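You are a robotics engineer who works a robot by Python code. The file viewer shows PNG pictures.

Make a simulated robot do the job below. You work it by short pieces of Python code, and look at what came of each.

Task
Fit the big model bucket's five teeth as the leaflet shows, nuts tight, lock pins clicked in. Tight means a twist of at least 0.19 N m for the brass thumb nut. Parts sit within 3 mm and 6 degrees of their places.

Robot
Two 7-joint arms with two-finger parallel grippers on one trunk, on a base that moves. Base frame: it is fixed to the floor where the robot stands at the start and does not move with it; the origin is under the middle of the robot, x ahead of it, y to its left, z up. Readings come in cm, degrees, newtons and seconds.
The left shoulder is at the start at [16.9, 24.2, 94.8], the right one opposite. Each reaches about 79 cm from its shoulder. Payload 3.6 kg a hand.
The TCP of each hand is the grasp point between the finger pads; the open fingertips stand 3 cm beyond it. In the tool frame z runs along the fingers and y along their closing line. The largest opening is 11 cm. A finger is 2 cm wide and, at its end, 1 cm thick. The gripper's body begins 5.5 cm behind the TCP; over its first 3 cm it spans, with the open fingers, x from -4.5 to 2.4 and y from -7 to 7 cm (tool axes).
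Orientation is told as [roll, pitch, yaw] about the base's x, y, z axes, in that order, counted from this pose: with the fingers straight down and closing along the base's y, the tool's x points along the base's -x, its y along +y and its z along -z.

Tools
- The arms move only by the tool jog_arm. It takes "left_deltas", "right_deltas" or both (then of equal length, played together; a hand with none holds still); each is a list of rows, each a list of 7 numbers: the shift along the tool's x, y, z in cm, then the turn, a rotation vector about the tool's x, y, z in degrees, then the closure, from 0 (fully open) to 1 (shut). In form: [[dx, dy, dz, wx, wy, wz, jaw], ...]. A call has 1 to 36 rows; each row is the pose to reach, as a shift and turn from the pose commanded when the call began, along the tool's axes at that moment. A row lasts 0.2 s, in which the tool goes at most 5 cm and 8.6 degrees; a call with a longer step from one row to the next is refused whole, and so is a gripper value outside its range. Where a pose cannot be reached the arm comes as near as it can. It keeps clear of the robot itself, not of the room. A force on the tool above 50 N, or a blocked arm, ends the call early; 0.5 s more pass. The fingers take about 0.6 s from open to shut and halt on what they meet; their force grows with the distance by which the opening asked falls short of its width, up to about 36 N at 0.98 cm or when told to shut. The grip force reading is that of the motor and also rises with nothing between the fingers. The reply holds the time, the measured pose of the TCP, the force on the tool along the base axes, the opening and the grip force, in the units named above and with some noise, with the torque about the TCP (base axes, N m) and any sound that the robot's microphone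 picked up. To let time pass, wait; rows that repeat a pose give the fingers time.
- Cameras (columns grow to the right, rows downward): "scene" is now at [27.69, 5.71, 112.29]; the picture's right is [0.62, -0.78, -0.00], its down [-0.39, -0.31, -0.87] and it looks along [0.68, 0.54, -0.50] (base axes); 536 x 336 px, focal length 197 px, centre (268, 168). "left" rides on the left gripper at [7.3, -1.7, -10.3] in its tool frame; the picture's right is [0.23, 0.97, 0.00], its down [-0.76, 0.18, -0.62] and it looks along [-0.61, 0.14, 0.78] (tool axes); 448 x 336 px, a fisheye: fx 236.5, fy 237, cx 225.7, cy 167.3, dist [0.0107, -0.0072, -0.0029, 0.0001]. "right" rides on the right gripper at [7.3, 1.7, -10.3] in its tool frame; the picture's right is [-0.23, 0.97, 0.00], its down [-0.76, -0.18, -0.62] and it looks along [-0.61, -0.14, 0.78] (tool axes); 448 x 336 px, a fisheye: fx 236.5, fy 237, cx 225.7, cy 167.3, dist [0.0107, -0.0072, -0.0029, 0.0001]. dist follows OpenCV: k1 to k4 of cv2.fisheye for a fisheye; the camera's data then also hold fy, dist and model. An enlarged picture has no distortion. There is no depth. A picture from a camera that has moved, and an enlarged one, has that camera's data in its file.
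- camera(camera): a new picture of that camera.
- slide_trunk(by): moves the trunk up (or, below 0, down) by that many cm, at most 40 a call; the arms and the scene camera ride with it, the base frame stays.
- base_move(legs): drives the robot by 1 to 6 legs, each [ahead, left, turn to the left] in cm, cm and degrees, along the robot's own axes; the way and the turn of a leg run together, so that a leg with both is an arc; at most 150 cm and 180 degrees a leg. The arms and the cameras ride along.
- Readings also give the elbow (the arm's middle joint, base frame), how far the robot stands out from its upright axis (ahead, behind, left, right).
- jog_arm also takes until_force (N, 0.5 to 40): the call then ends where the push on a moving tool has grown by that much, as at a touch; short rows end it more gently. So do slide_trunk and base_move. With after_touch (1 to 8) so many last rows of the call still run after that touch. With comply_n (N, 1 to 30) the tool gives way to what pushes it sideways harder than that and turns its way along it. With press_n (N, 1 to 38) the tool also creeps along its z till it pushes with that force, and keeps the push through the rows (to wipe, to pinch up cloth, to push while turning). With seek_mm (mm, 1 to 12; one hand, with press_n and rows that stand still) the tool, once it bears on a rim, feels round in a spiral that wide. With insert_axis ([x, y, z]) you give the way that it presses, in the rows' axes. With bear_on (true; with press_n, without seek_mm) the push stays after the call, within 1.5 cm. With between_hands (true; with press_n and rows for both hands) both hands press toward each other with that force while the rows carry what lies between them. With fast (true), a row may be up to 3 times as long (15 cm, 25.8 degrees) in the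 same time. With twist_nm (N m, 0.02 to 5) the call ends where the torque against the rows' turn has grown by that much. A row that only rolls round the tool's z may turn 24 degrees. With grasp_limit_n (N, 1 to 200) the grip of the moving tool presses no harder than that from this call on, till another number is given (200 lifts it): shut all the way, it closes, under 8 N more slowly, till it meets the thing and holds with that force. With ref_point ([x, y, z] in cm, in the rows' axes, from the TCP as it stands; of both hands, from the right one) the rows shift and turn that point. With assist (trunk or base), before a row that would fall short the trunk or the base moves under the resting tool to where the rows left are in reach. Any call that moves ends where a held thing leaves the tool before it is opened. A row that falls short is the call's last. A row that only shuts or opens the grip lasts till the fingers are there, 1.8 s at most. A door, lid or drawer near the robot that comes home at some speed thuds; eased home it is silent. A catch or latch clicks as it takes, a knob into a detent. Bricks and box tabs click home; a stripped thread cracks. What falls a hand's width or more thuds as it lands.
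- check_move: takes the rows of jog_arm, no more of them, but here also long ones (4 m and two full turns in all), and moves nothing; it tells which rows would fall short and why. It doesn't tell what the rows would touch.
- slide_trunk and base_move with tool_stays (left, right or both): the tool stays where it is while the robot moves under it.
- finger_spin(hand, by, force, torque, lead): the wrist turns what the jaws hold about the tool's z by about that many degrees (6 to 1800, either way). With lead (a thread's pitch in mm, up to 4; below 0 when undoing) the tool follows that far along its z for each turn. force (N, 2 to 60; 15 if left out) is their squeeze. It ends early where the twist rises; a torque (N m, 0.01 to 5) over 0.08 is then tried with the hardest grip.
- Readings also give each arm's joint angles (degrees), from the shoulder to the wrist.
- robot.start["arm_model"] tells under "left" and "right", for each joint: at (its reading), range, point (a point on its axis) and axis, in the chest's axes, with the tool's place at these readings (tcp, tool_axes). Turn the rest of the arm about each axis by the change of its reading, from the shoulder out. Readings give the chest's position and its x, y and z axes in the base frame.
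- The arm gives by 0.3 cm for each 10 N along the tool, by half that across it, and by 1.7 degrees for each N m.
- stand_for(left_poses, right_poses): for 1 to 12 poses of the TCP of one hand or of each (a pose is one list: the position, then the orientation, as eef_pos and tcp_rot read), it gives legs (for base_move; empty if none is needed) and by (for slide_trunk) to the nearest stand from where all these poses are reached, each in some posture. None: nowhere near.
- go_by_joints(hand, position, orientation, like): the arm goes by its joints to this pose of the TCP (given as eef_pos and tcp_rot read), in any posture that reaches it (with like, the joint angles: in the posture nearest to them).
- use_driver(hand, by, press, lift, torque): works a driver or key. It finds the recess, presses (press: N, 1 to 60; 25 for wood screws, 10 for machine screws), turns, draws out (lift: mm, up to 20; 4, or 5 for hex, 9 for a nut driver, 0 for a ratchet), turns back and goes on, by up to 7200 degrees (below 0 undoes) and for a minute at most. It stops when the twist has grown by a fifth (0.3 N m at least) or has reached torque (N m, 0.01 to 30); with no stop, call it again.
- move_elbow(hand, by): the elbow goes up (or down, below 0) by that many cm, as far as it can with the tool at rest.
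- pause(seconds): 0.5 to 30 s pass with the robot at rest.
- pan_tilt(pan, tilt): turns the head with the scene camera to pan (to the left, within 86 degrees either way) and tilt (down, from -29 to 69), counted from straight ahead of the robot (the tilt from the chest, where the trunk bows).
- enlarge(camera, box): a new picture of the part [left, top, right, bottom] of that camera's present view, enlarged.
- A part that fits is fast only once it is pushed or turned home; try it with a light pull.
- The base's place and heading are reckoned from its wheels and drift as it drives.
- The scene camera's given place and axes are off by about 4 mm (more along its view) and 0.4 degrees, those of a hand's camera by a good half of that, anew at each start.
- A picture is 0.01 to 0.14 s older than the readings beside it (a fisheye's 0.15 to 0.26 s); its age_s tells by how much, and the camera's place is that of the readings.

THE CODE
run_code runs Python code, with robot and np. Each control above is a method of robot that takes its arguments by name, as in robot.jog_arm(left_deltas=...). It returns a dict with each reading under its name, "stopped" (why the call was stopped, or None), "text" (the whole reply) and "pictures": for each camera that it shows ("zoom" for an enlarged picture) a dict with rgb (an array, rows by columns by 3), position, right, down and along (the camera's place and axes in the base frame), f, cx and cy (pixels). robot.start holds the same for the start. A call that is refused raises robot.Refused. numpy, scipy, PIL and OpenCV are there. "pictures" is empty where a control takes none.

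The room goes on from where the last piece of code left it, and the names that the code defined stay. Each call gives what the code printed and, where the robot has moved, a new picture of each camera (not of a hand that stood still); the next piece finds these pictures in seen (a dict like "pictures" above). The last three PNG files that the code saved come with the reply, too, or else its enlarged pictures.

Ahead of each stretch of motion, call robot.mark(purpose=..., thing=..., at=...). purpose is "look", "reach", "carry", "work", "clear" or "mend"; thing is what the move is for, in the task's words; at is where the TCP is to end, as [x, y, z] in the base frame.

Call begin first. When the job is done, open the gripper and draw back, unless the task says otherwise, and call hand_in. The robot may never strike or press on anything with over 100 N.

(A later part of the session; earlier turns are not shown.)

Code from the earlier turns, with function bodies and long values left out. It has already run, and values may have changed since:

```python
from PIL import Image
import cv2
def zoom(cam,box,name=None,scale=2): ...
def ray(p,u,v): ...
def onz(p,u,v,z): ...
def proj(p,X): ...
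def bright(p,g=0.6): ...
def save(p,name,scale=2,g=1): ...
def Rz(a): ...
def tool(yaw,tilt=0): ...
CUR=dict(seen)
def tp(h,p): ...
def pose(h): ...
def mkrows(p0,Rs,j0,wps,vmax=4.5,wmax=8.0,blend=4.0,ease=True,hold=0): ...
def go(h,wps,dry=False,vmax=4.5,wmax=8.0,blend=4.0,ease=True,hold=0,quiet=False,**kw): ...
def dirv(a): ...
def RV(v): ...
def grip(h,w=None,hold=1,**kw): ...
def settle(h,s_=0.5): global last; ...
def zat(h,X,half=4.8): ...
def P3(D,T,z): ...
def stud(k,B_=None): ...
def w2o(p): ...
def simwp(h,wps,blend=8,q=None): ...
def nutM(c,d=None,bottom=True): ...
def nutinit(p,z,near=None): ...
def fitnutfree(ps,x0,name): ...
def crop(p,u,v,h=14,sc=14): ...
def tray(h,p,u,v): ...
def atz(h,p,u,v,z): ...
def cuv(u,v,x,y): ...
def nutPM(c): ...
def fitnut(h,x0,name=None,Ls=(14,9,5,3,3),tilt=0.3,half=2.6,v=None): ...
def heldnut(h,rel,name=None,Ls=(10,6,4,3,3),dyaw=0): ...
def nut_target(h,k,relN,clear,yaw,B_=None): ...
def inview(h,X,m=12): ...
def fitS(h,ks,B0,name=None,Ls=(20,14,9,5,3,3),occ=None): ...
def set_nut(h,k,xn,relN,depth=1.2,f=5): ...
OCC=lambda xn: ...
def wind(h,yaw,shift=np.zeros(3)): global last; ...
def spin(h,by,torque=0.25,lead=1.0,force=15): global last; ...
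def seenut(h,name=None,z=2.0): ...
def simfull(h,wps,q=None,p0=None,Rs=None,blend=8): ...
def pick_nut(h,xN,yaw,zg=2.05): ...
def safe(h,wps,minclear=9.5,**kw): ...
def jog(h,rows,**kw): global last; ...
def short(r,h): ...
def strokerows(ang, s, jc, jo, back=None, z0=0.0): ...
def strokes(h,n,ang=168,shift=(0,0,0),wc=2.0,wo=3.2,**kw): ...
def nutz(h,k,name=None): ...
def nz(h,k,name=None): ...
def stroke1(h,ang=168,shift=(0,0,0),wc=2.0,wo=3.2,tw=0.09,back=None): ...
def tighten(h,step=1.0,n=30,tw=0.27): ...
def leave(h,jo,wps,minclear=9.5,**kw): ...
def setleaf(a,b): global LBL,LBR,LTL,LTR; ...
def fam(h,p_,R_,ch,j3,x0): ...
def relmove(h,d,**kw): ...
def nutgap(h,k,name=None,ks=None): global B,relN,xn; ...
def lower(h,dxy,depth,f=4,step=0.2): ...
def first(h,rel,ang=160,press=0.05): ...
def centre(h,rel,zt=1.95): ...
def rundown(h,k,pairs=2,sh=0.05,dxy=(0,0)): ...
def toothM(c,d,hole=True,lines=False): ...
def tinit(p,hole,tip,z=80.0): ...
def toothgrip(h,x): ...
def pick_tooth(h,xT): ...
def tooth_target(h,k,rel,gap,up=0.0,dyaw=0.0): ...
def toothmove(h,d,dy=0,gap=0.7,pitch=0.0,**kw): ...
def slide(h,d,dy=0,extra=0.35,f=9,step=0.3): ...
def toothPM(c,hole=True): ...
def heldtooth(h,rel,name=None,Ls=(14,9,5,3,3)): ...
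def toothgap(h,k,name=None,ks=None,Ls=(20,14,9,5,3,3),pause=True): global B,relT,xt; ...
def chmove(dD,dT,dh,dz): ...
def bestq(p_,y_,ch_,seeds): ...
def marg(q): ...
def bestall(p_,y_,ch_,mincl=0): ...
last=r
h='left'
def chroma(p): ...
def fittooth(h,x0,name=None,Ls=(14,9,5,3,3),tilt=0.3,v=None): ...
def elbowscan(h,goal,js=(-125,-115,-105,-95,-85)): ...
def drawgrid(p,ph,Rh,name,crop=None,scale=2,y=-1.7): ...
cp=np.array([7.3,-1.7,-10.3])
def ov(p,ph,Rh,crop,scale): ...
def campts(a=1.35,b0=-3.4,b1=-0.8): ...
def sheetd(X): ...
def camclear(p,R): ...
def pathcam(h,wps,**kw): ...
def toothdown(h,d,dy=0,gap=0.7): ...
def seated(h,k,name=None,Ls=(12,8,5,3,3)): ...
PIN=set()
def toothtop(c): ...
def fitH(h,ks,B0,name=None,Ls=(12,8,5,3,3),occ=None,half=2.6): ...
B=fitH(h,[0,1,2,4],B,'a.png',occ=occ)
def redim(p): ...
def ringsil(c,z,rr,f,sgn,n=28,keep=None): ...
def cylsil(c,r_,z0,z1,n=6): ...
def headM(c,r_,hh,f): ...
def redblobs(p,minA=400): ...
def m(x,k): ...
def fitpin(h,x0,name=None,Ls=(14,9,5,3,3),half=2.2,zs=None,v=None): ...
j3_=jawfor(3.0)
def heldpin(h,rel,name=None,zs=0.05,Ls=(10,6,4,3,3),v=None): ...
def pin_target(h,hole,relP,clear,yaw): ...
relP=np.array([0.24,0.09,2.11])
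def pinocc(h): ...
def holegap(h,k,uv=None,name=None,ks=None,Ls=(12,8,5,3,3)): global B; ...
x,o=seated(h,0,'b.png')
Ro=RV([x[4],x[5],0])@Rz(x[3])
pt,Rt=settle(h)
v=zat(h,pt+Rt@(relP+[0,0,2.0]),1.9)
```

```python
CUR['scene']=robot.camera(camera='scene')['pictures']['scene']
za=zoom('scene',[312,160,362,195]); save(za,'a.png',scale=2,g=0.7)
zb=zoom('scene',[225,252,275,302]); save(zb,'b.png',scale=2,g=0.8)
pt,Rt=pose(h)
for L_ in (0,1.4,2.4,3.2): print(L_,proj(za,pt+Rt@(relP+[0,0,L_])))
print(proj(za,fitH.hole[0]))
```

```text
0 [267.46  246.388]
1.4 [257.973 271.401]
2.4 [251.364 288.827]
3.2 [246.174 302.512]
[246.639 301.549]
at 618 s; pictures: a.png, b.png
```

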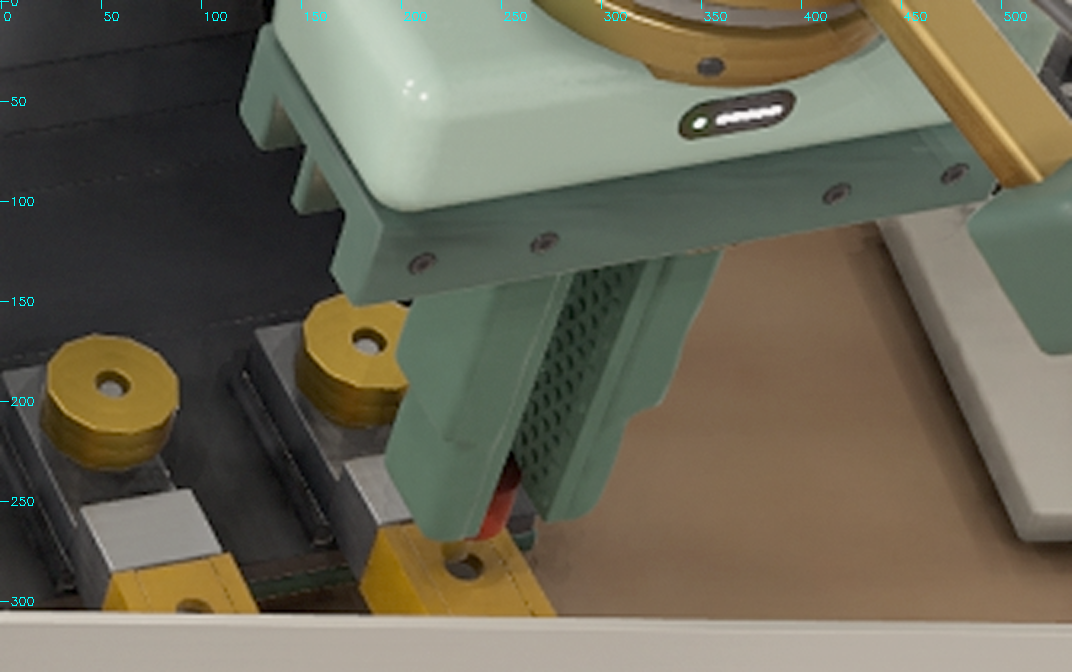

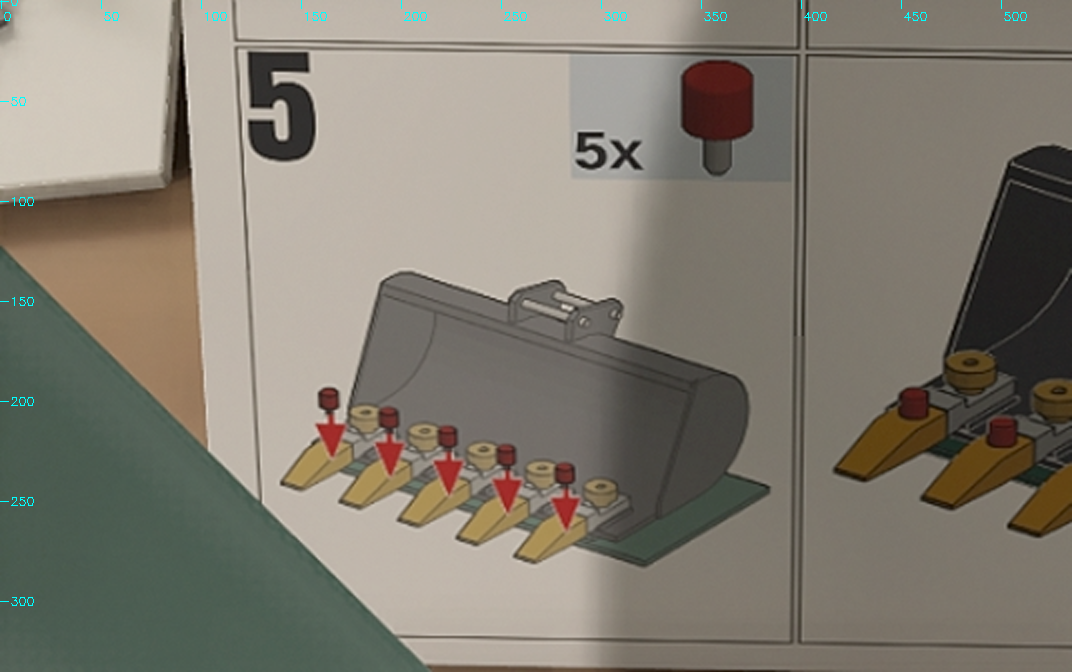

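```python
p0=proj(za,fitH.hole[0]); Jx=proj(za,fitH.hole[0]+dirv(B[3]))-p0; Jy=proj(za,fitH.hole[0]+dirv(B[3]+90))-p0; print(Jx,Jy,proj(za,fitH.hole[0]+[0,0,1])-p0)
im=cv2.resize(bright(za,0.7)['rgb'][220:310,190:290],None,fx=9,fy=9,interpolation=cv2.INTER_CUBIC); Image.fromarray(im).save('a.png')
pt,Rt=tp(h,CUR[h]); v=zat(h,pt+Rt@(relP+[0,0,2.0]),1.9)
for nm,uv in (('tip near',(334,204)),('tip far',(297,311)),('left near',(183,171))):
    o,dv=ray(v,*uv); o=Rt.T@(o-pt); dv=Rt.T@dv; print(nm,o+dv*(3.0-o[2])/dv[2])
print('hole in tool',Rt.T@(fitH.hole[0]-pt))
for s_ in (1.03,1.04,1.05,1.06): print(s_,cp+(np.array([0.235,0.103,2.12])-cp)*s_,0.66*s_,1.4*s_)
```

```text
[-11.905 -20.853] [-25.369   4.459] [  6.574 -17.2  ]
tip near [1.229 0.843 3.   ]
tip far [0.142 0.805 3.   ]
left near [ 1.231 -0.495  3.   ]
hole in tool [0.195 0.047 5.321]
1.03 [0.023 0.157 2.493] 0.6798000000000001 1.442
1.04 [-0.048  0.175  2.617] 0.6864 1.456
1.05 [-0.118  0.193  2.741] 0.6930000000000001 1.47
1.06 [-0.189  0.211  2.865] 0.6996000000000001 1.484
at 618 s; pictures: a.png
```

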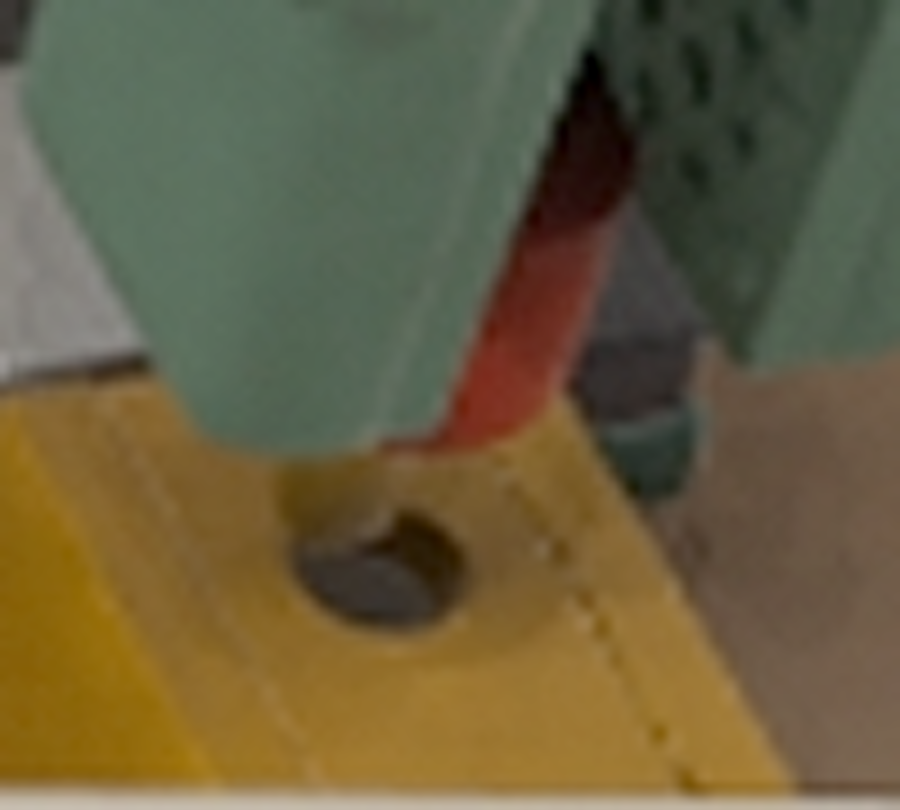

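```python
PD=dict(r=0.686,hh=1.456,f=0.104); relP=np.array([-0.06,0.17,2.62]); PL_=2.7
def pinocc(h):
    pt,Rt=tp(h,CUR[h]); return (pt+Rt@(relP+[0,0,0.9]),np.array([0.72,0.72,0.95]))
def holegap(h,k,uv=None,name=None,ks=None,Ls=(25,18,12,8,5,3,3)):
    global B
    pt,Rt=tp(h,CUR[h])
    if uv is not None:
        hp=onz(CUR[h],*uv,B[2]+1.77); B=B+np.r_[(hp-(stud(k)-4.6*dirv(B[3])))[:2],0,0]
    B=fitH(h,ks or [kk for kk in range(5) if abs(kk-k)<=3][:4],B,name,Ls=Ls,occ=pinocc(h)); tip=pt+Rt@(relP+[0,0,PL_])
    d=fitH.hole[k]-tip; print('  hole from tip',d,'bucket axes',Rz(-B[3])@d,'offs',fitH.offs[k]); return d
robot.mark(purpose='mend',thing='red lock pin',at=[83.2,37.65,90.8])
pt,Rt=pose(h); s=Rt.T@Rz(B[3])@np.array([-0.28,-0.09,0])
r=jog(h,[[0,0,-0.45,0,0,0,1],[s[0],s[1],-0.5,0,0,0,1]]); short(r,h)
pt,Rt=settle(h); print(last[h+'_mean force']); print(heldpin(h,relP,None))
d=holegap(h,0,None,None)
v=zat(h,pt+Rt@(relP+[0,0,2.0]),1.9); save(v,'b.png',g=0.6)
za=zoom('scene',[312,160,362,195]); im=cv2.resize(bright(za,0.7)['rgb'][220:310,190:290],None,fx=7,fy=7,interpolation=cv2.INTER_CUBIC); Image.fromarray(im).save('a.png')
```

```text
t 618.6 stop None [83.11, 37.64, 90.77] [-0.3, 0.0, 35.3] F [0.4, 0.1, 0.3] M [-0.04, 0.01, 0.0] open 1.14 35.8 clear [12.9 17.2]
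[-0.2, 0.26, 0.29]
  pin in hand [-0.037  0.163  2.592  0.805] n 19 med 0.32 sd [0.028 0.007 0.039 0.684]
(array([-0.037,  0.163,  2.592]), np.float64(0.8045625755230433))
  stations [0, 1, 2, 3] [80.808 49.028 83.466 35.319  0.15  -0.248] n 271 med 0.34 sd [0.013 0.029 0.026 0.103]
  hole from tip [ 0.035  0.096 -0.245] bucket axes [ 0.084  0.058 -0.245] offs [ 0.01 -0.03  0.01  0.05 -0.    0.25]
at 619 s; pictures: scene, left, b.png, a.png
```

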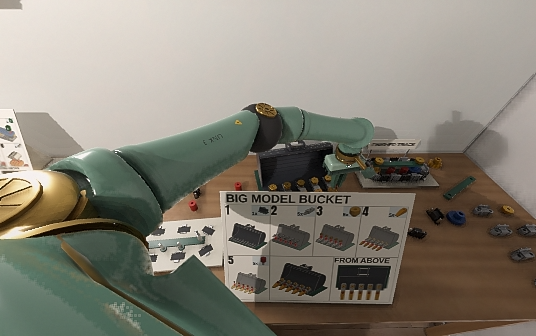

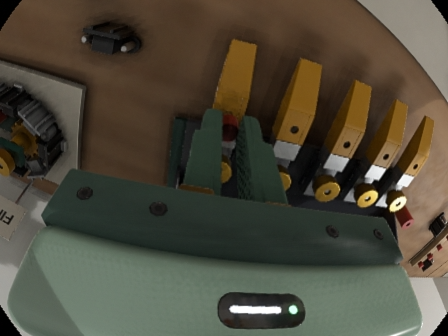

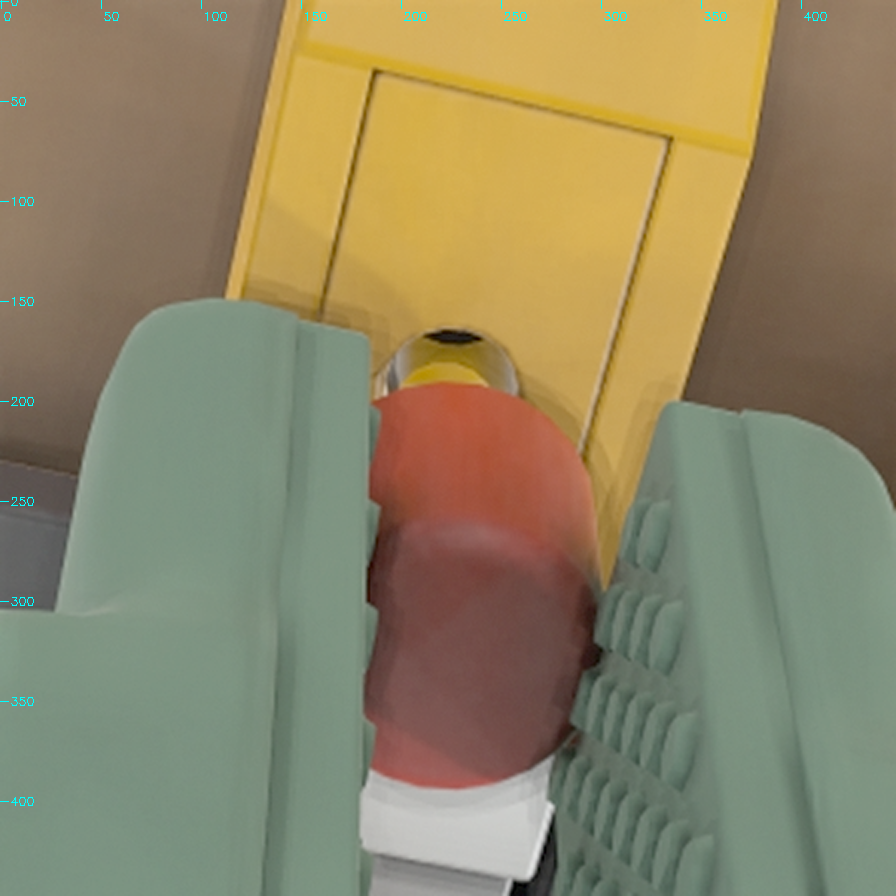

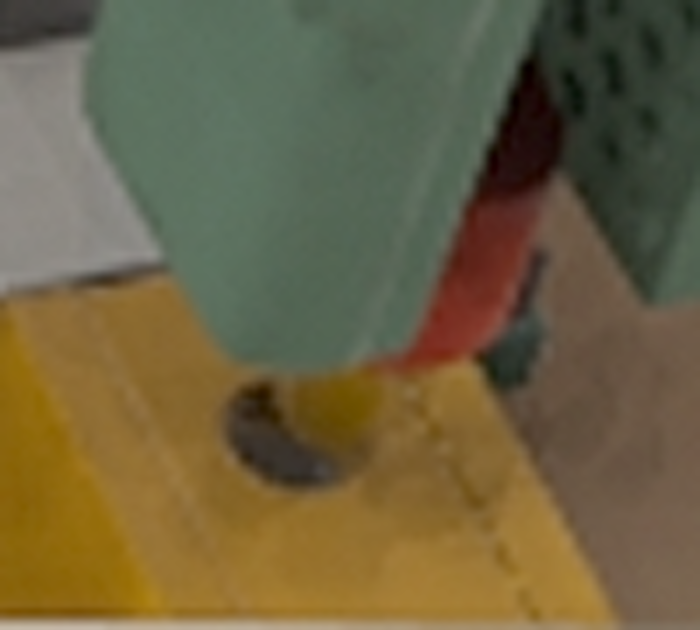

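```python
robot.mark(purpose='work',thing='red lock pin',at=[83.15,37.75,89.3])
z0=last[h+'_eef_pos'][2]; s=Rz(B[3])@np.array([0.1,0.055,0])
pt,Rt=pose(h); rows=[[*(Rt.T@(s+[0,0,-z_])),0,0,0,1] for z_ in np.r_[0.02,np.arange(0.17,1.8,0.16)]]
r=jog(h,rows,until_force=5); short(r,h)
settle(h); print('sank',z0-last[h+'_eef_pos'][2],last[h+'_mean force'])
za=zoom('scene',[312,160,362,195]); im=cv2.resize(bright(za,0.7)['rgb'][220:310,190:290],None,fx=7,fy=7,interpolation=cv2.INTER_CUBIC); Image.fromarray(im).save('a.png')
```

```text
t 621.6 stop stopped in row 10 (left hand): the force on the tool changed by as much as was asked; the commanded pose now lies on the row's line, as far along as the tool got [83.04, 37.75, 89.81] [-0.2, 0.1, 35.4] F [-0.9, 0.7, -0.2] M [0.02, 0.04, -0.01] open 1.14 36.1 clear [12.6 17.3]
  >> stopped in row 10 (left hand): the force on the tool changed by as much as was asked; the commanded pose now lies on the row's line, as far along as the tool got
sank 0.9500000000000028 [-0.2, 0.33, -0.14]
at 622 s; pictures: scene, left, a.png
```

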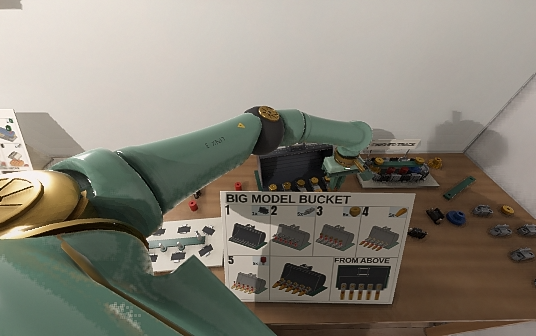

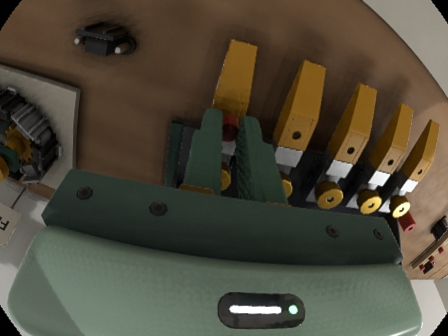

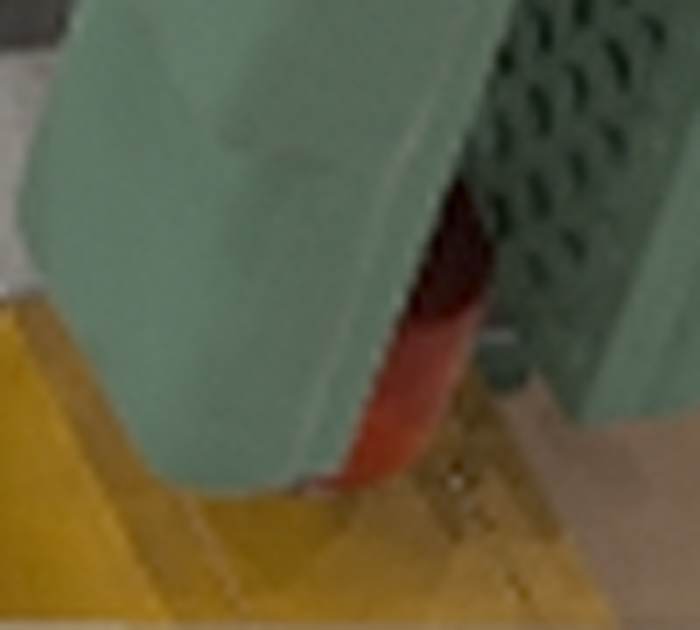

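```python
z1=last[h+'_eef_pos'][2]
rows=[[0,0,0.1*(i+1),0,0,0,1] for i in range(13)]
r=jog(h,rows,until_force=20); short(r,h)
settle(h); print('sank',z1-last[h+'_eef_pos'][2],last[h+'_mean force'],last[h+'_opening'])
pt,Rt=pose(h); rp,_=heldpin(h,relP,'b.png',zs=0.3); d=holegap(h,0,None,None)
za=zoom('scene',[312,160,362,195]); im=cv2.resize(bright(za,0.7)['rgb'][220:310,190:290],None,fx=7,fy=7,interpolation=cv2.INTER_CUBIC); Image.fromarray(im).save('a.png')
```

```text
t 624.8 stop None [83.06, 37.67, 89.28] [-0.3, -0.3, 35.4] F [-0.3, 3.9, 15.1] M [0.15, -0.02, 0.02] open 1.15 35.7 clear [12.1 17.2]
  >> heard: snap
sank 0.5300000000000011 [-0.08, 3.67, 16.1] 1.14
  pin in hand [0.009 0.158 2.514 0.09 ] n 19 med 0.25 sd [0.043 0.011 0.063 0.835]
  stations [0, 1, 2, 3] [80.706 48.969 83.5   35.3    0.04  -0.351] n 259 med 0.35 sd [0.013 0.028 0.025 0.108]
  hole from tip [ 0.004 -0.024  1.324] bucket axes [-0.01  -0.022  1.324] offs [ 0.   -0.04 -0.    0.04 -0.    0.18]
at 625 s; pictures: scene, left, b.png, a.png
```

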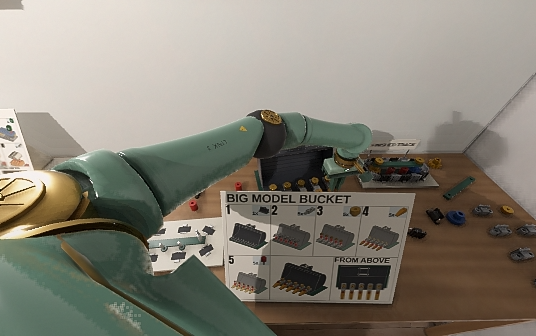

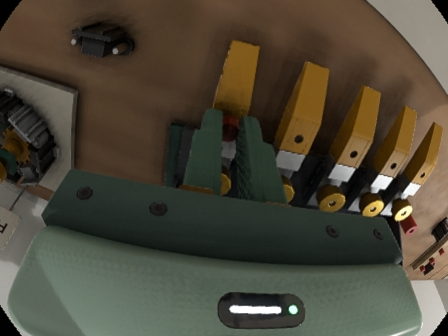

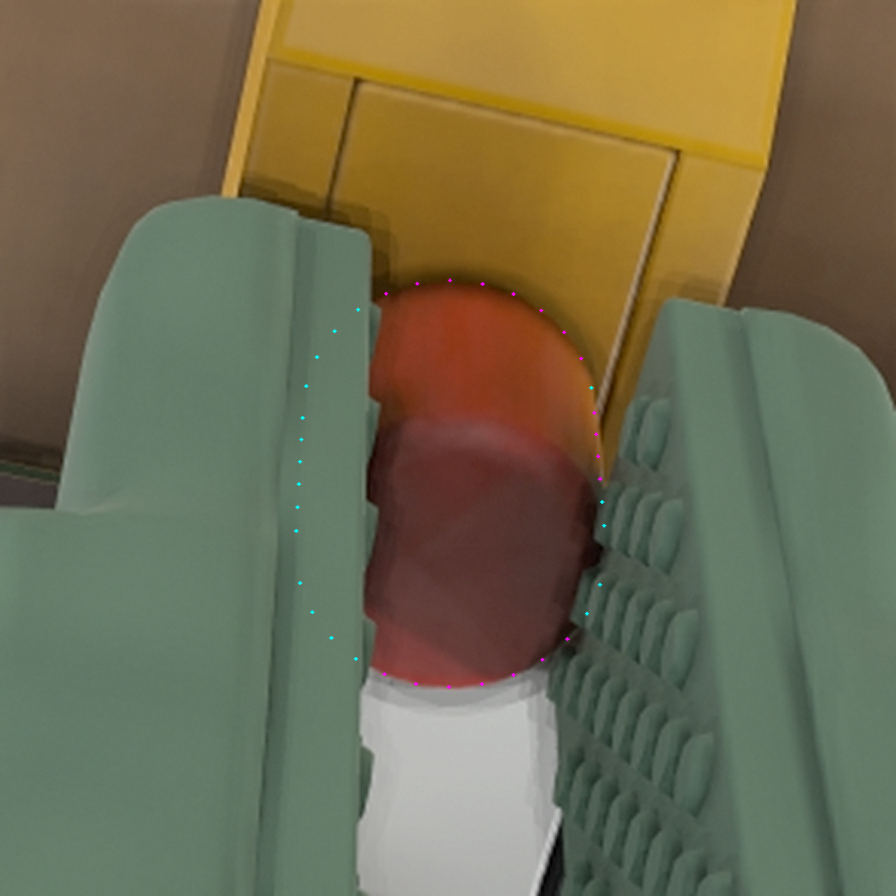

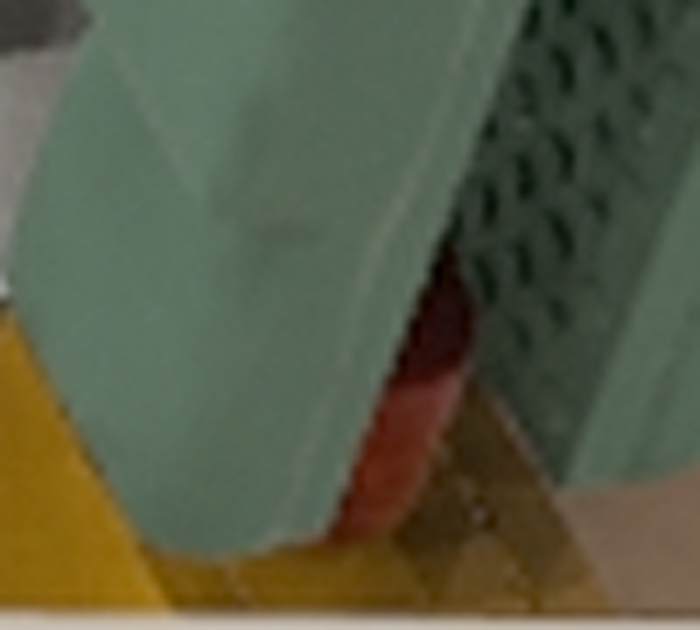

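```python
def pull(h,f=2.5):
    F0=last[h+'_mean force'][2]; z1=last[h+'_eef_pos'][2]; a=max(0.0,F0*0.036)
    rows=[[0,0,-z_,0,0,0,1] for z_ in np.r_[a*0.6,a+0.06*np.arange(0,7)]]
    r=jog(h,rows,until_force=F0+f); short(r,h); settle(h); print('  rose',round(last[h+'_eef_pos'][2]-z1,2),'mean',last[h+'_mean force']); return r
r=pull(h)
d=holegap(h,0,None,None); rp,_=heldpin(h,relP,'b.png',zs=0.3)
```

```text
t 627.1 stop None [83.09, 37.69, 89.28] [-0.2, 0.1, 35.4] F [0.0, 0.6, -4.2] M [0.0, 0.03, 0.0] open 1.15 35.9 clear [12.1 17.5]
  rose 0.0 mean [-0.45, 0.88, -4.22]
  stations [0, 1, 2, 3] [80.801 49.074 83.496 35.322  0.084 -0.358] n 261 med 0.37 sd [0.013 0.029 0.025 0.108]
  hole from tip [-0.001 -0.036  1.343] bucket axes [-0.022 -0.029  1.343] offs [ 0.01 -0.03  0.    0.04 -0.    0.18]
  pin in hand [0.004 0.156 2.519 0.25 ] n 19 med 0.28 sd [0.043 0.011 0.063 0.837]
at 628 s; pictures: scene, b.png
```

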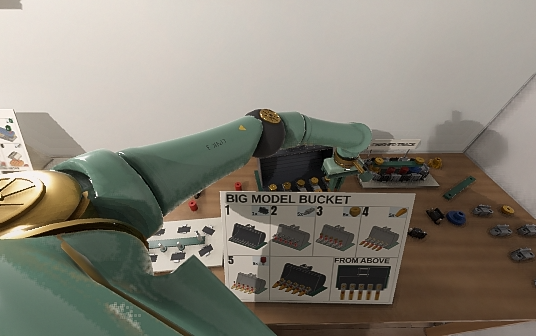

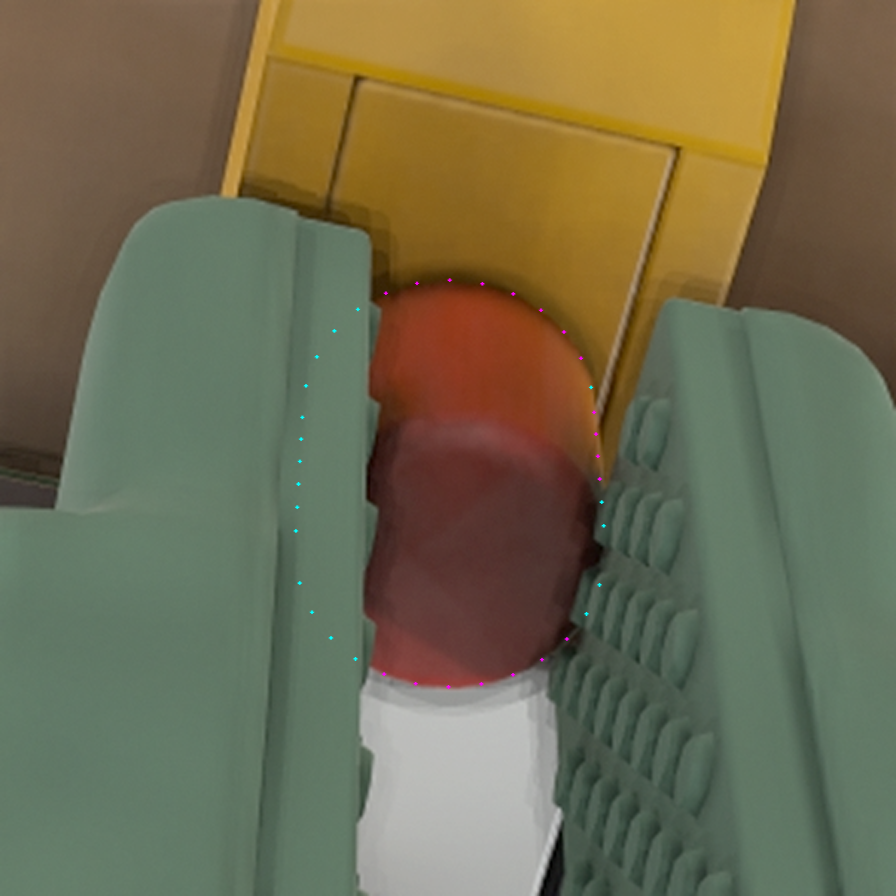

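```python
PIN.add(0); PL_=2.77; PD=dict(r=0.684,hh=1.452,f=0.104)
PINS=[np.array([59.46,91.66,83.3])+3.7*j*dirv(36.0) for j in range(5)]; ZP=2.0; OFFP=np.array([0.25,0.16,0]); Rg=tool(35.5)
def topin(h,j):
    pt,Rt=pose(h); gp=PINS[j]-Rg@(OFFP+[0,0,ZP]); hv=gp+[0,0,3.0]
    robot.mark(purpose='reach',thing='red lock pin',at=list(gp.round(1)))
    wps=[(np.r_[pt[:2],91.6],Rt,j3_),(P3(35,33,91.6),Rg,j3_),(hv+[2,-3,1.8],Rg,j3_),(hv,Rg,j3_)]
    p0,Rs=pose(h); rows,ab=mkrows(p0,Rs,j3_,wps,blend=2.0); assert min(camclear(p,R) for p,R in ab)>3
    r=leave(h,j3_,wps,blend=2.0,minclear=10.5); settle(h)
    v=zat(h,PINS[j]-[0,0,0.7],2.6); bl=redblobs(v); u,v_,a=min(bl,key=lambda b:np.hypot(b[0]-224,b[1]-224))
    x0=onz(v,u,v_,82.6)+[0,0,0.7]; x=fitpin(h,x0,'a.png',zs=0.1); print('  from expected',x[:3]-PINS[j]); return x[:3]
xP=topin(h,1)
```

```text
plan 17 rows, clear [13.7 16. ] q end [ 100.   98. -126.   88.  109.  -68.   59.] every row is in reach
t 632.6 stopped None
  left [62.81, 94.01, 88.68] [-0.1, -0.1, 35.2] F [-0.2, 0.1, -1.2] M [0.02, 0.01, 0.0] open 3.04 0.1 
   q [95.0, 98.8, -120.5, 89.0, 109.6, -68.8, 58.7] elbow [37.85, 92.77, 122.73] clear [27.4 33.1]
  >> left joints allow a turn about the tool's z of: [230.0, -110.0]
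   exact [62.751 93.826 88.708] [-0.092 -0.16  35.38 ] err [ 0.001 -0.024  0.408] [ 0.018 -0.183 -0.121]
  pin [62.464 93.834 83.421 -0.062  0.054] n 38 med 0.18 sd [0.016 0.019 0.045]
  from expected [ 0.011 -0.001  0.121]
at 633 s; pictures: scene, left, a.png
```

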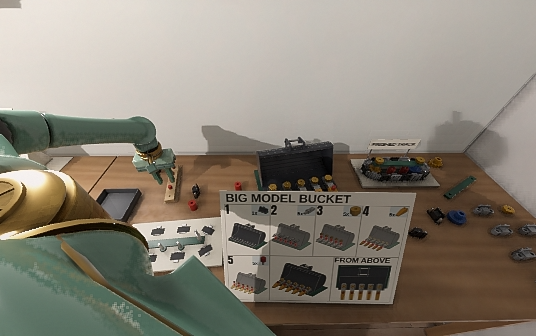

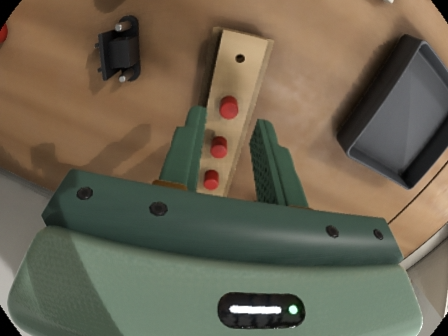

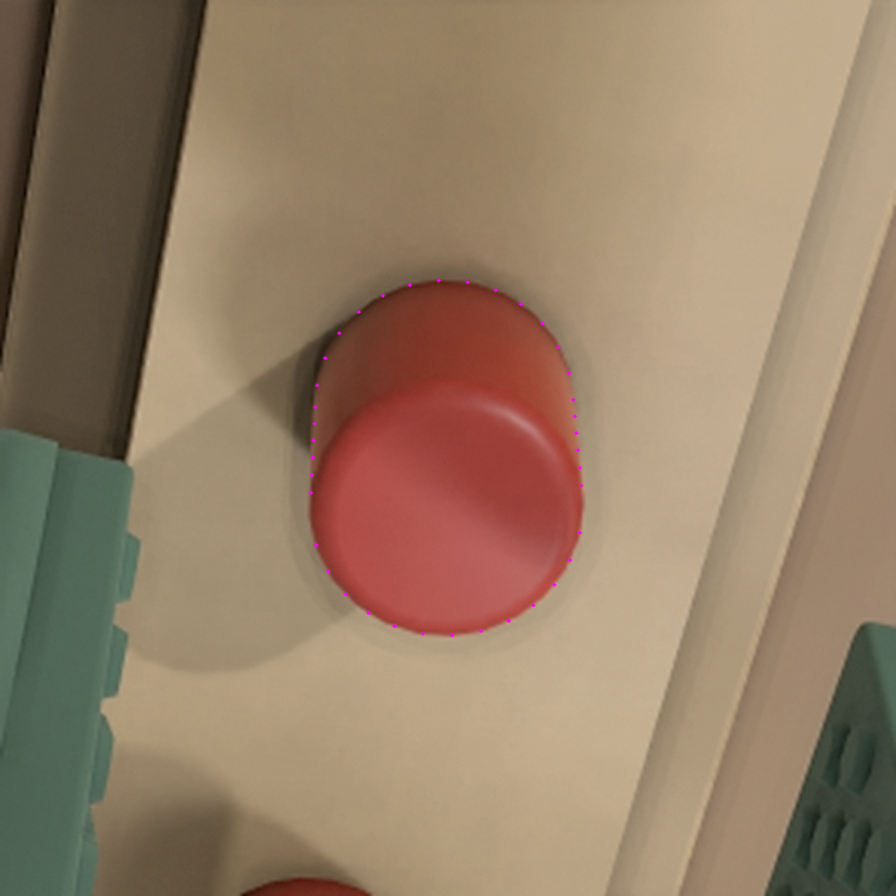

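```python
def pick_pin(h,xP):
    global relP
    gp=xP-Rg@(OFFP+[0,0,ZP]); r=go(h,[(gp,Rg)],vmax=1.5); pt,Rt=settle(h)
    x=fitpin(h,xP,None); rel=Rt.T@(x[:3]-pt); print('  before grip',rel); assert np.linalg.norm((rel-OFFP)[:2])<0.35 and 1.7<rel[2]<2.35
    r=grip(h,hold=2); assert 1.0<r[h+'_opening']<1.5
    relP,tl=heldpin(h,np.array([rel[0],0.16,rel[2]]),'b.png',zs=0.06)
def carry_pin(h,k,clear=1.2,minclear=10.5):
    pt,Rt=pose(h); hole=stud(k)-4.6*dirv(B[3])+[0,0,1.77]; Rn=tool(B[3]); g=hole+[0,0,clear+PL_]-Rn@relP
    robot.mark(purpose='carry',thing='red lock pin',at=list((g-[0,0,clear+1.3]).round(1)))
    wps=[(pt+[0,0,5.0],Rt),(P3(37,46,92),Rn)]+([(P3(33.5,26,92.2),Rn)] if k<4 else [])+[(g+[0,0,1.0],Rn),(g,Rn)]
    rows,ab=mkrows(pt,Rt,1,[(w[0],w[1],1) for w in wps],blend=2.2); print('  cam',round(min(camclear(p,R) for p,R in ab),1)); assert min(camclear(p,R) for p,R in ab)>3
    return safe(h,wps,blend=2.2,minclear=minclear)
pick_pin(h,xP)
r=carry_pin(h,1)
```

```text
t 634.4 stopped None
  left [62.71, 94.0, 85.25] [0.0, 0.0, 35.4] F [0.2, -0.5, -0.2] M [-0.01, 0.01, 0.01] open 3.04 0.0 
   q [90.9, 93.6, -125.7, 84.6, 110.4, -58.0, 54.5] elbow [40.07, 92.18, 122.62] clear [27.4 33.2]
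  >> left joints allow a turn about the tool's z of: [220.0, -110.0]
   exact [62.532 93.885 85.195] [ 0.018 -0.11  35.479] err [-0.229  0.037 -0.227] [ 0.078 -0.079 -0.021]
  pin [62.326 93.88  83.278 -0.024  0.032] n 38 med 0.43 sd [0.017 0.02  0.038]
  before grip [0.185 0.12  1.918]
t 635.6 stopped None
  left [62.74, 93.99, 85.27] [0.0, 0.1, 35.4] F [0.8, -0.1, 1.4] M [0.0, 0.01, -0.01] open 1.21 35.8 
   q [90.9, 93.5, -125.7, 84.3, 110.9, -58.4, 54.3] elbow [40.23, 92.31, 122.79] clear [27.4 33.3]
  >> left joints allow a turn about the tool's z of: [220.0, -110.0]
   exact [62.697 93.868 85.263] [ 0.036  0.063 35.457]
  pin in hand [ 0.185  0.164  1.932 -0.23 ] n 23 med 0.47 sd [0.03  0.008 0.042 0.664]
  cam 5.2
  plan 15 rows, clear [14.6 14.8] q end [  89.   21. -108.   63.  117.  -82.  116.] every row is in reach
t 639.0 stopped None
  left [80.53, 42.16, 91.1] [0.1, 0.1, 35.4] F [0.5, -0.6, 0.2] M [0.0, -0.02, 0.01] open 1.21 36.4 
   q [88.3, 21.9, -104.9, 63.9, 116.0, -84.3, 116.9] elbow [63.08, 63.43, 119.56] clear [14.  16.7]
  >> left joints allow a turn about the tool's z of: [290.0, -60.0]
   exact [80.377 42.113 91.226] [ 0.118  0.218 35.446] err [0.054 0.    0.058] [-0.03   0.246  0.124]
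at 639 s; pictures: scene, left, b.png
```

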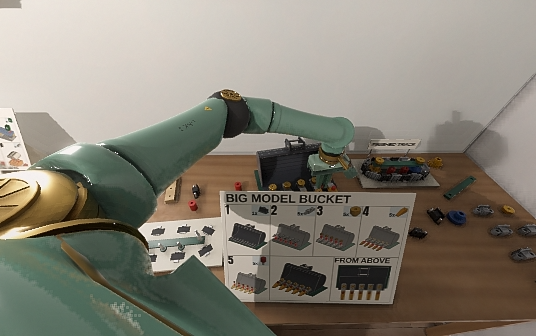

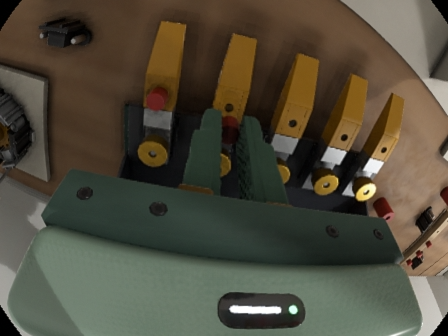

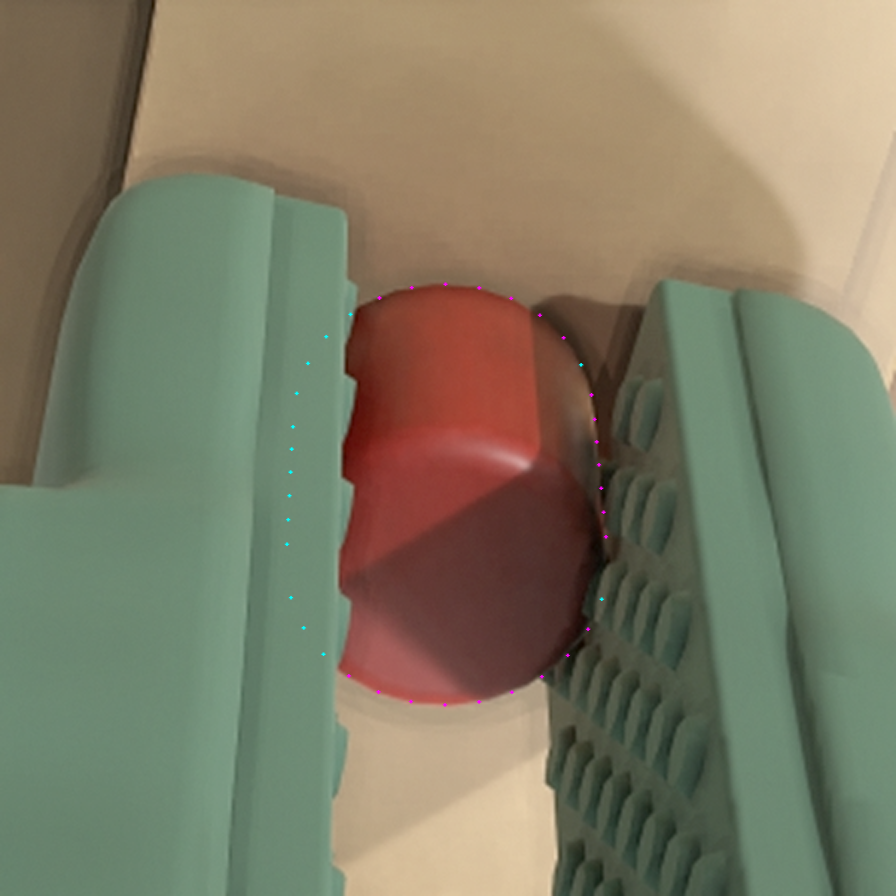

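```python
def pingap(h,k,name='a.png'):
    global relP
    pt,Rt=settle(h); relP,tl=heldpin(h,relP,None,zs=0.04)
    d=holegap(h,k,None,name); print('  force',last[h+'_mean force']); v=zat(h,pt+Rt@(relP+[0,0,2.0]),1.9); save(v,'b.png',g=0.6,scale=1.5); return d
d=pingap(h,1)
```

```text
pin in hand [0.172 0.149 1.949 0.281] n 20 med 0.49 sd [0.025 0.007 0.034 0.65 ]
  stations [0, 1, 2, 3] [80.703 49.14  83.501 35.423  0.031 -0.122] n 269 med 0.39 sd [0.014 0.016 0.019 0.091]
  hole from tip [-0.219  0.028 -1.241] bucket axes [-0.162  0.15  -1.241] offs [-0.02  0.01  0.05 -0.03 -0.    0.18]
  force [-0.21, 0.45, -0.07]
at 640 s; pictures: scene, a.png, b.png
```

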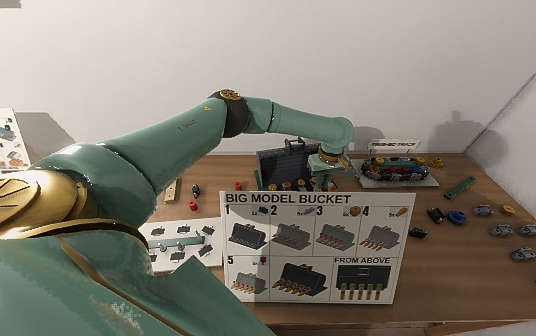

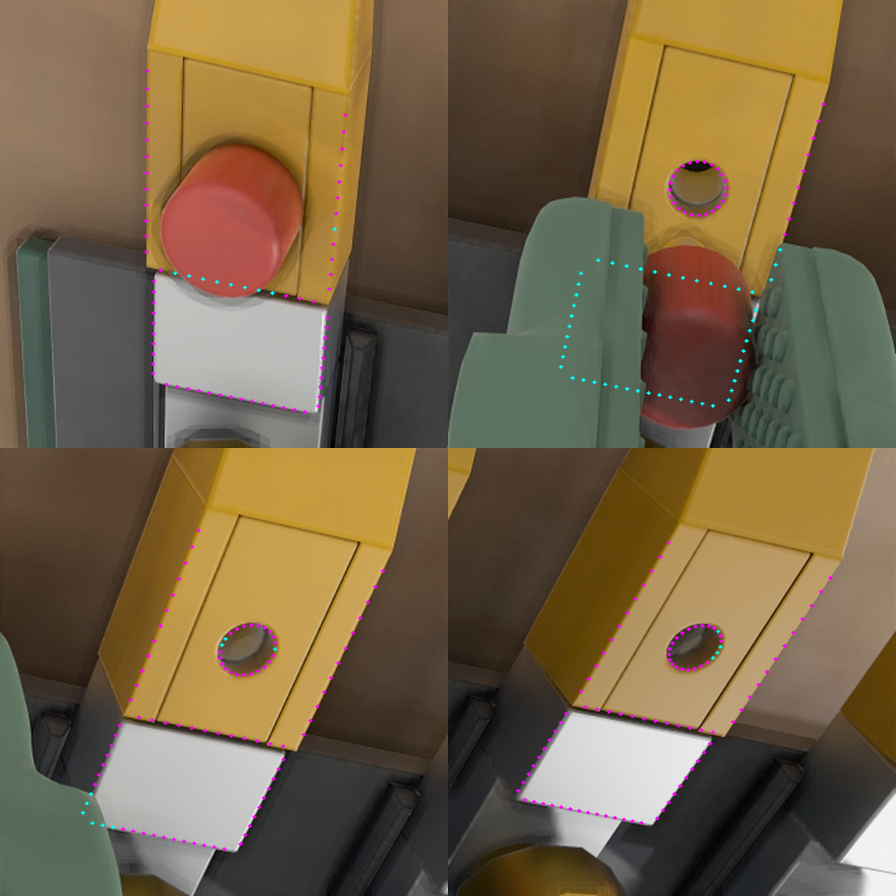

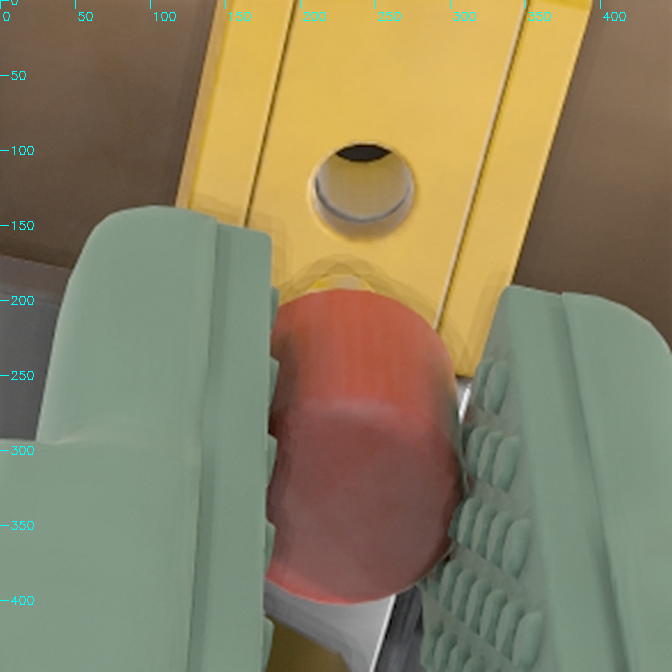

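```python
r=relmove(h,d*[0.85,0.85,1]+[0,0,0.42],vmax=0.8)
d=pingap(h,1,None)
```

```text
t 640.5 stopped None
  left [80.07, 42.16, 90.41] [0.1, 0.1, 35.4] F [-0.7, 1.6, -0.2] M [-0.01, 0.0, -0.03] open 1.21 36.0 
   q [87.6, 22.0, -105.1, 64.4, 115.0, -83.4, 117.1] elbow [63.16, 63.59, 119.15] clear [13.7 16.4]
  >> left joints allow a turn about the tool's z of: [290.0, -60.0]
   exact [80.169 42.071 90.455] [ 0.048  0.209 35.412] err [-0.013 -0.098  0.054] [-0.078 -0.002 -0.005]
  pin in hand [0.173 0.154 1.957 0.03 ] n 17 med 0.32 sd [0.025 0.007 0.034 0.628]
  stations [0, 1, 2, 3] [80.842 49.04  83.496 35.281 -0.058 -0.271] n 244 med 0.31 sd [0.014 0.017 0.02  0.094]
  hole from tip [ 0.11   0.001 -0.45 ] bucket axes [ 0.091 -0.063 -0.45 ] offs [-0.03  0.01  0.03 -0.02 -0.    0.1 ]
  force [0.0, -0.28, 0.19]
at 641 s; pictures: scene, left, b.png
```

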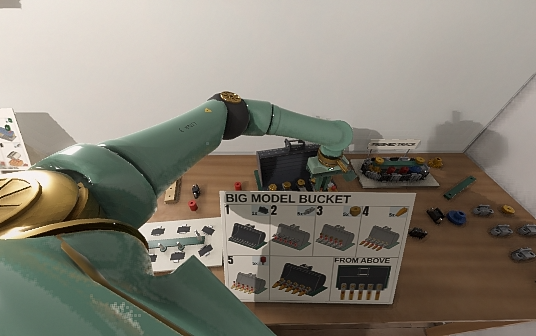

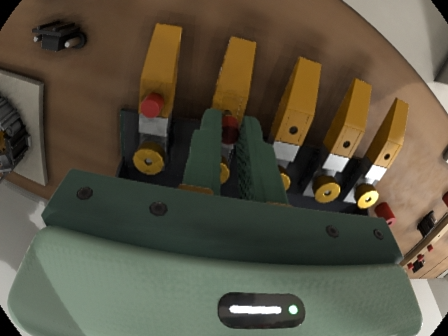

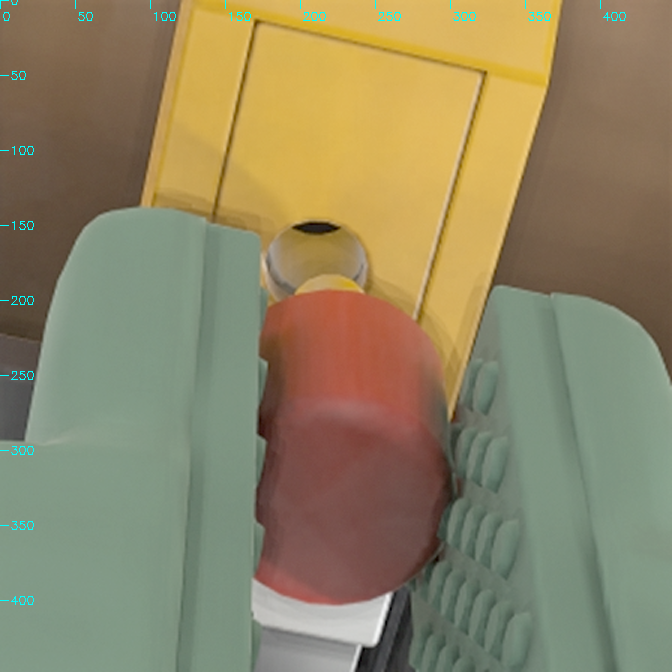

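```python
def seat_pin(h,k,d):
    z0=last[h+'_eef_pos'][2]; pt,Rt=pose(h); s=np.r_[d[:2]*0.8,0]; gap=-d[2]
    robot.mark(purpose='work',thing='red lock pin',at=[round(float(x),1) for x in pt+s+[0,0,-gap-1.3]])
    rows=[[*(Rt.T@(s+[0,0,-z_])),0,0,0,1] for z_ in np.r_[0.05,np.arange(0.22,gap+1.45,0.17)]]
    r=jog(h,rows,until_force=5); short(r,h); depth=z0-r[h+'_eef_pos'][2]-gap; print('  in the hole by %.2f'%depth)
    if depth<0.5: return False
    rows=[[0,0,z_,0,0,0,1] for z_ in np.arange(0.12,1.3-depth+0.78,0.12)]
    r=jog(h,rows,until_force=20); short(r,h); heard='snap' in r['text'] or 'click' in r['text']
    settle(h); print('  depth %.2f'%(z0-last[h+'_eef_pos'][2]-gap),last[h+'_mean force'],'heard',heard)
    if heard: pull(h)
    return heard
ok=seat_pin(h,1,d)
pt,Rt=pose(h); d2=holegap(h,1,None,None); v=zat(h,pt+Rt@(relP+[0,0,1.0]),1.9); save(v,'b.png',g=0.6,scale=1.5)
```

```text
t 643.5 stop stopped in row 10 (left hand): the force on the tool changed by as much as was asked; the commanded pose now lies on the row's line, as far along as the tool got [80.32, 42.17, 89.26] [0.1, 0.1, 35.4] F [-0.5, -0.3, 1.1] M [0.02, 0.04, -0.02] open 1.21 36.2 clear [13.  16.4]
  >> stopped in row 10 (left hand): the force on the tool changed by as much as was asked; the commanded pose now lies on the row's line, as far along as the tool got
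  in the hole by 0.69
  t 645.9 stop None [80.26, 42.15, 88.79] [-0.1, 0.1, 35.4] F [-4.9, 0.7, 14.6] M [0.04, 0.11, 0.01] open 1.21 35.9 clear [12.7 16.5]
  >> heard: snap
  depth 1.16 [-4.99, 0.66, 14.97] heard True
  t 648.2 stop None [80.27, 42.15, 88.79] [0.0, 0.4, 35.2] F [-3.0, -1.2, -4.0] M [-0.09, 0.09, 0.0] open 1.21 35.8 clear [12.8 16.6]
  rose 0.0 mean [-2.25, -2.15, -4.24]
  stations [0, 1, 2, 3] [80.743 49.041 83.549 35.527  0.223 -0.027] n 227 med 0.33 sd [0.014 0.016 0.018 0.094]
  hole from tip [0.064 0.071 1.211] bucket axes [0.094 0.02  1.211] offs [-0.02  0.02  0.   -0.02  0.   -0.14]
at 649 s; pictures: scene, left, b.png
```

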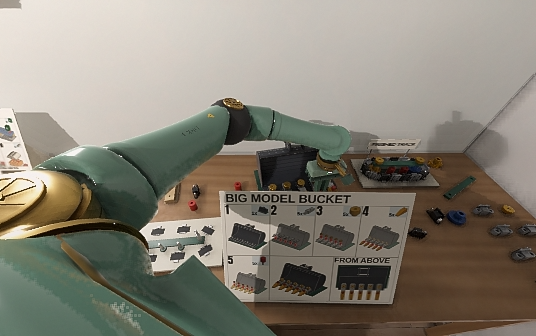

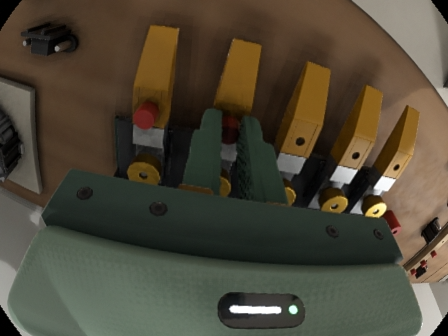

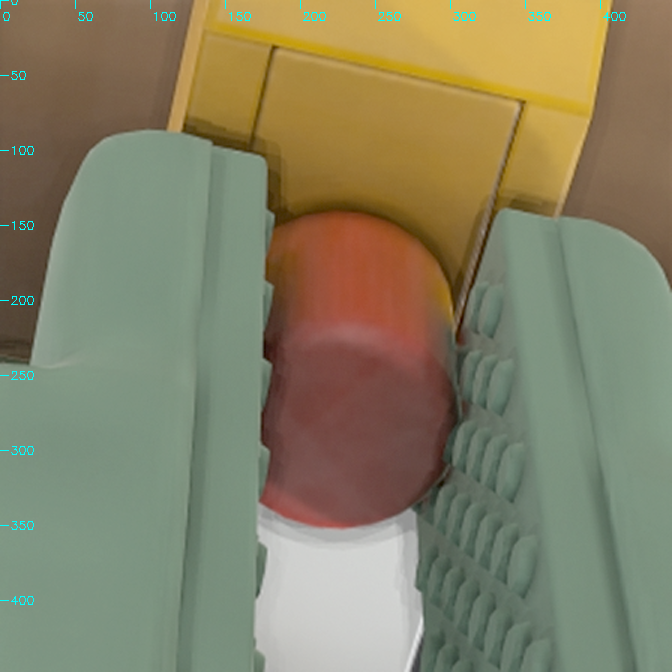

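```python
PIN.add(1); PD=dict(r=0.688,hh=1.461,f=0.104); PL_=2.72; ZP=2.05
PINS=[np.array([62.44,93.86,83.25])+3.72*(j-1)*dirv(36.0) for j in range(5)]
xP=topin(h,2)
```

```text
plan 16 rows, clear [14.  15.9] q end [  86.   92. -114.   77.  117.  -67.   51.] every row is in reach
t 653.4 stopped None
  left [65.65, 96.1, 88.42] [-0.1, -0.2, 35.2] F [-0.9, -0.3, 0.4] M [0.01, 0.02, 0.01] open 2.99 0.1 
   q [78.1, 92.1, -106.4, 77.3, 117.3, -66.6, 50.4] elbow [41.31, 91.9, 122.86] clear [26.9 36.2]
  >> left joints allow a turn about the tool's z of: [220.0, -120.0]
   exact [65.729 96.132 88.614] [-0.12  -0.296 35.22 ] err [-0.017  0.07   0.314] [ 0.073 -0.311 -0.28 ]
  pin [65.358 96.01  83.281  0.196 -0.129] n 38 med 0.28 sd [0.016 0.019 0.046]
  from expected [-0.091 -0.036  0.031]
at 654 s; pictures: scene, left, a.png
```

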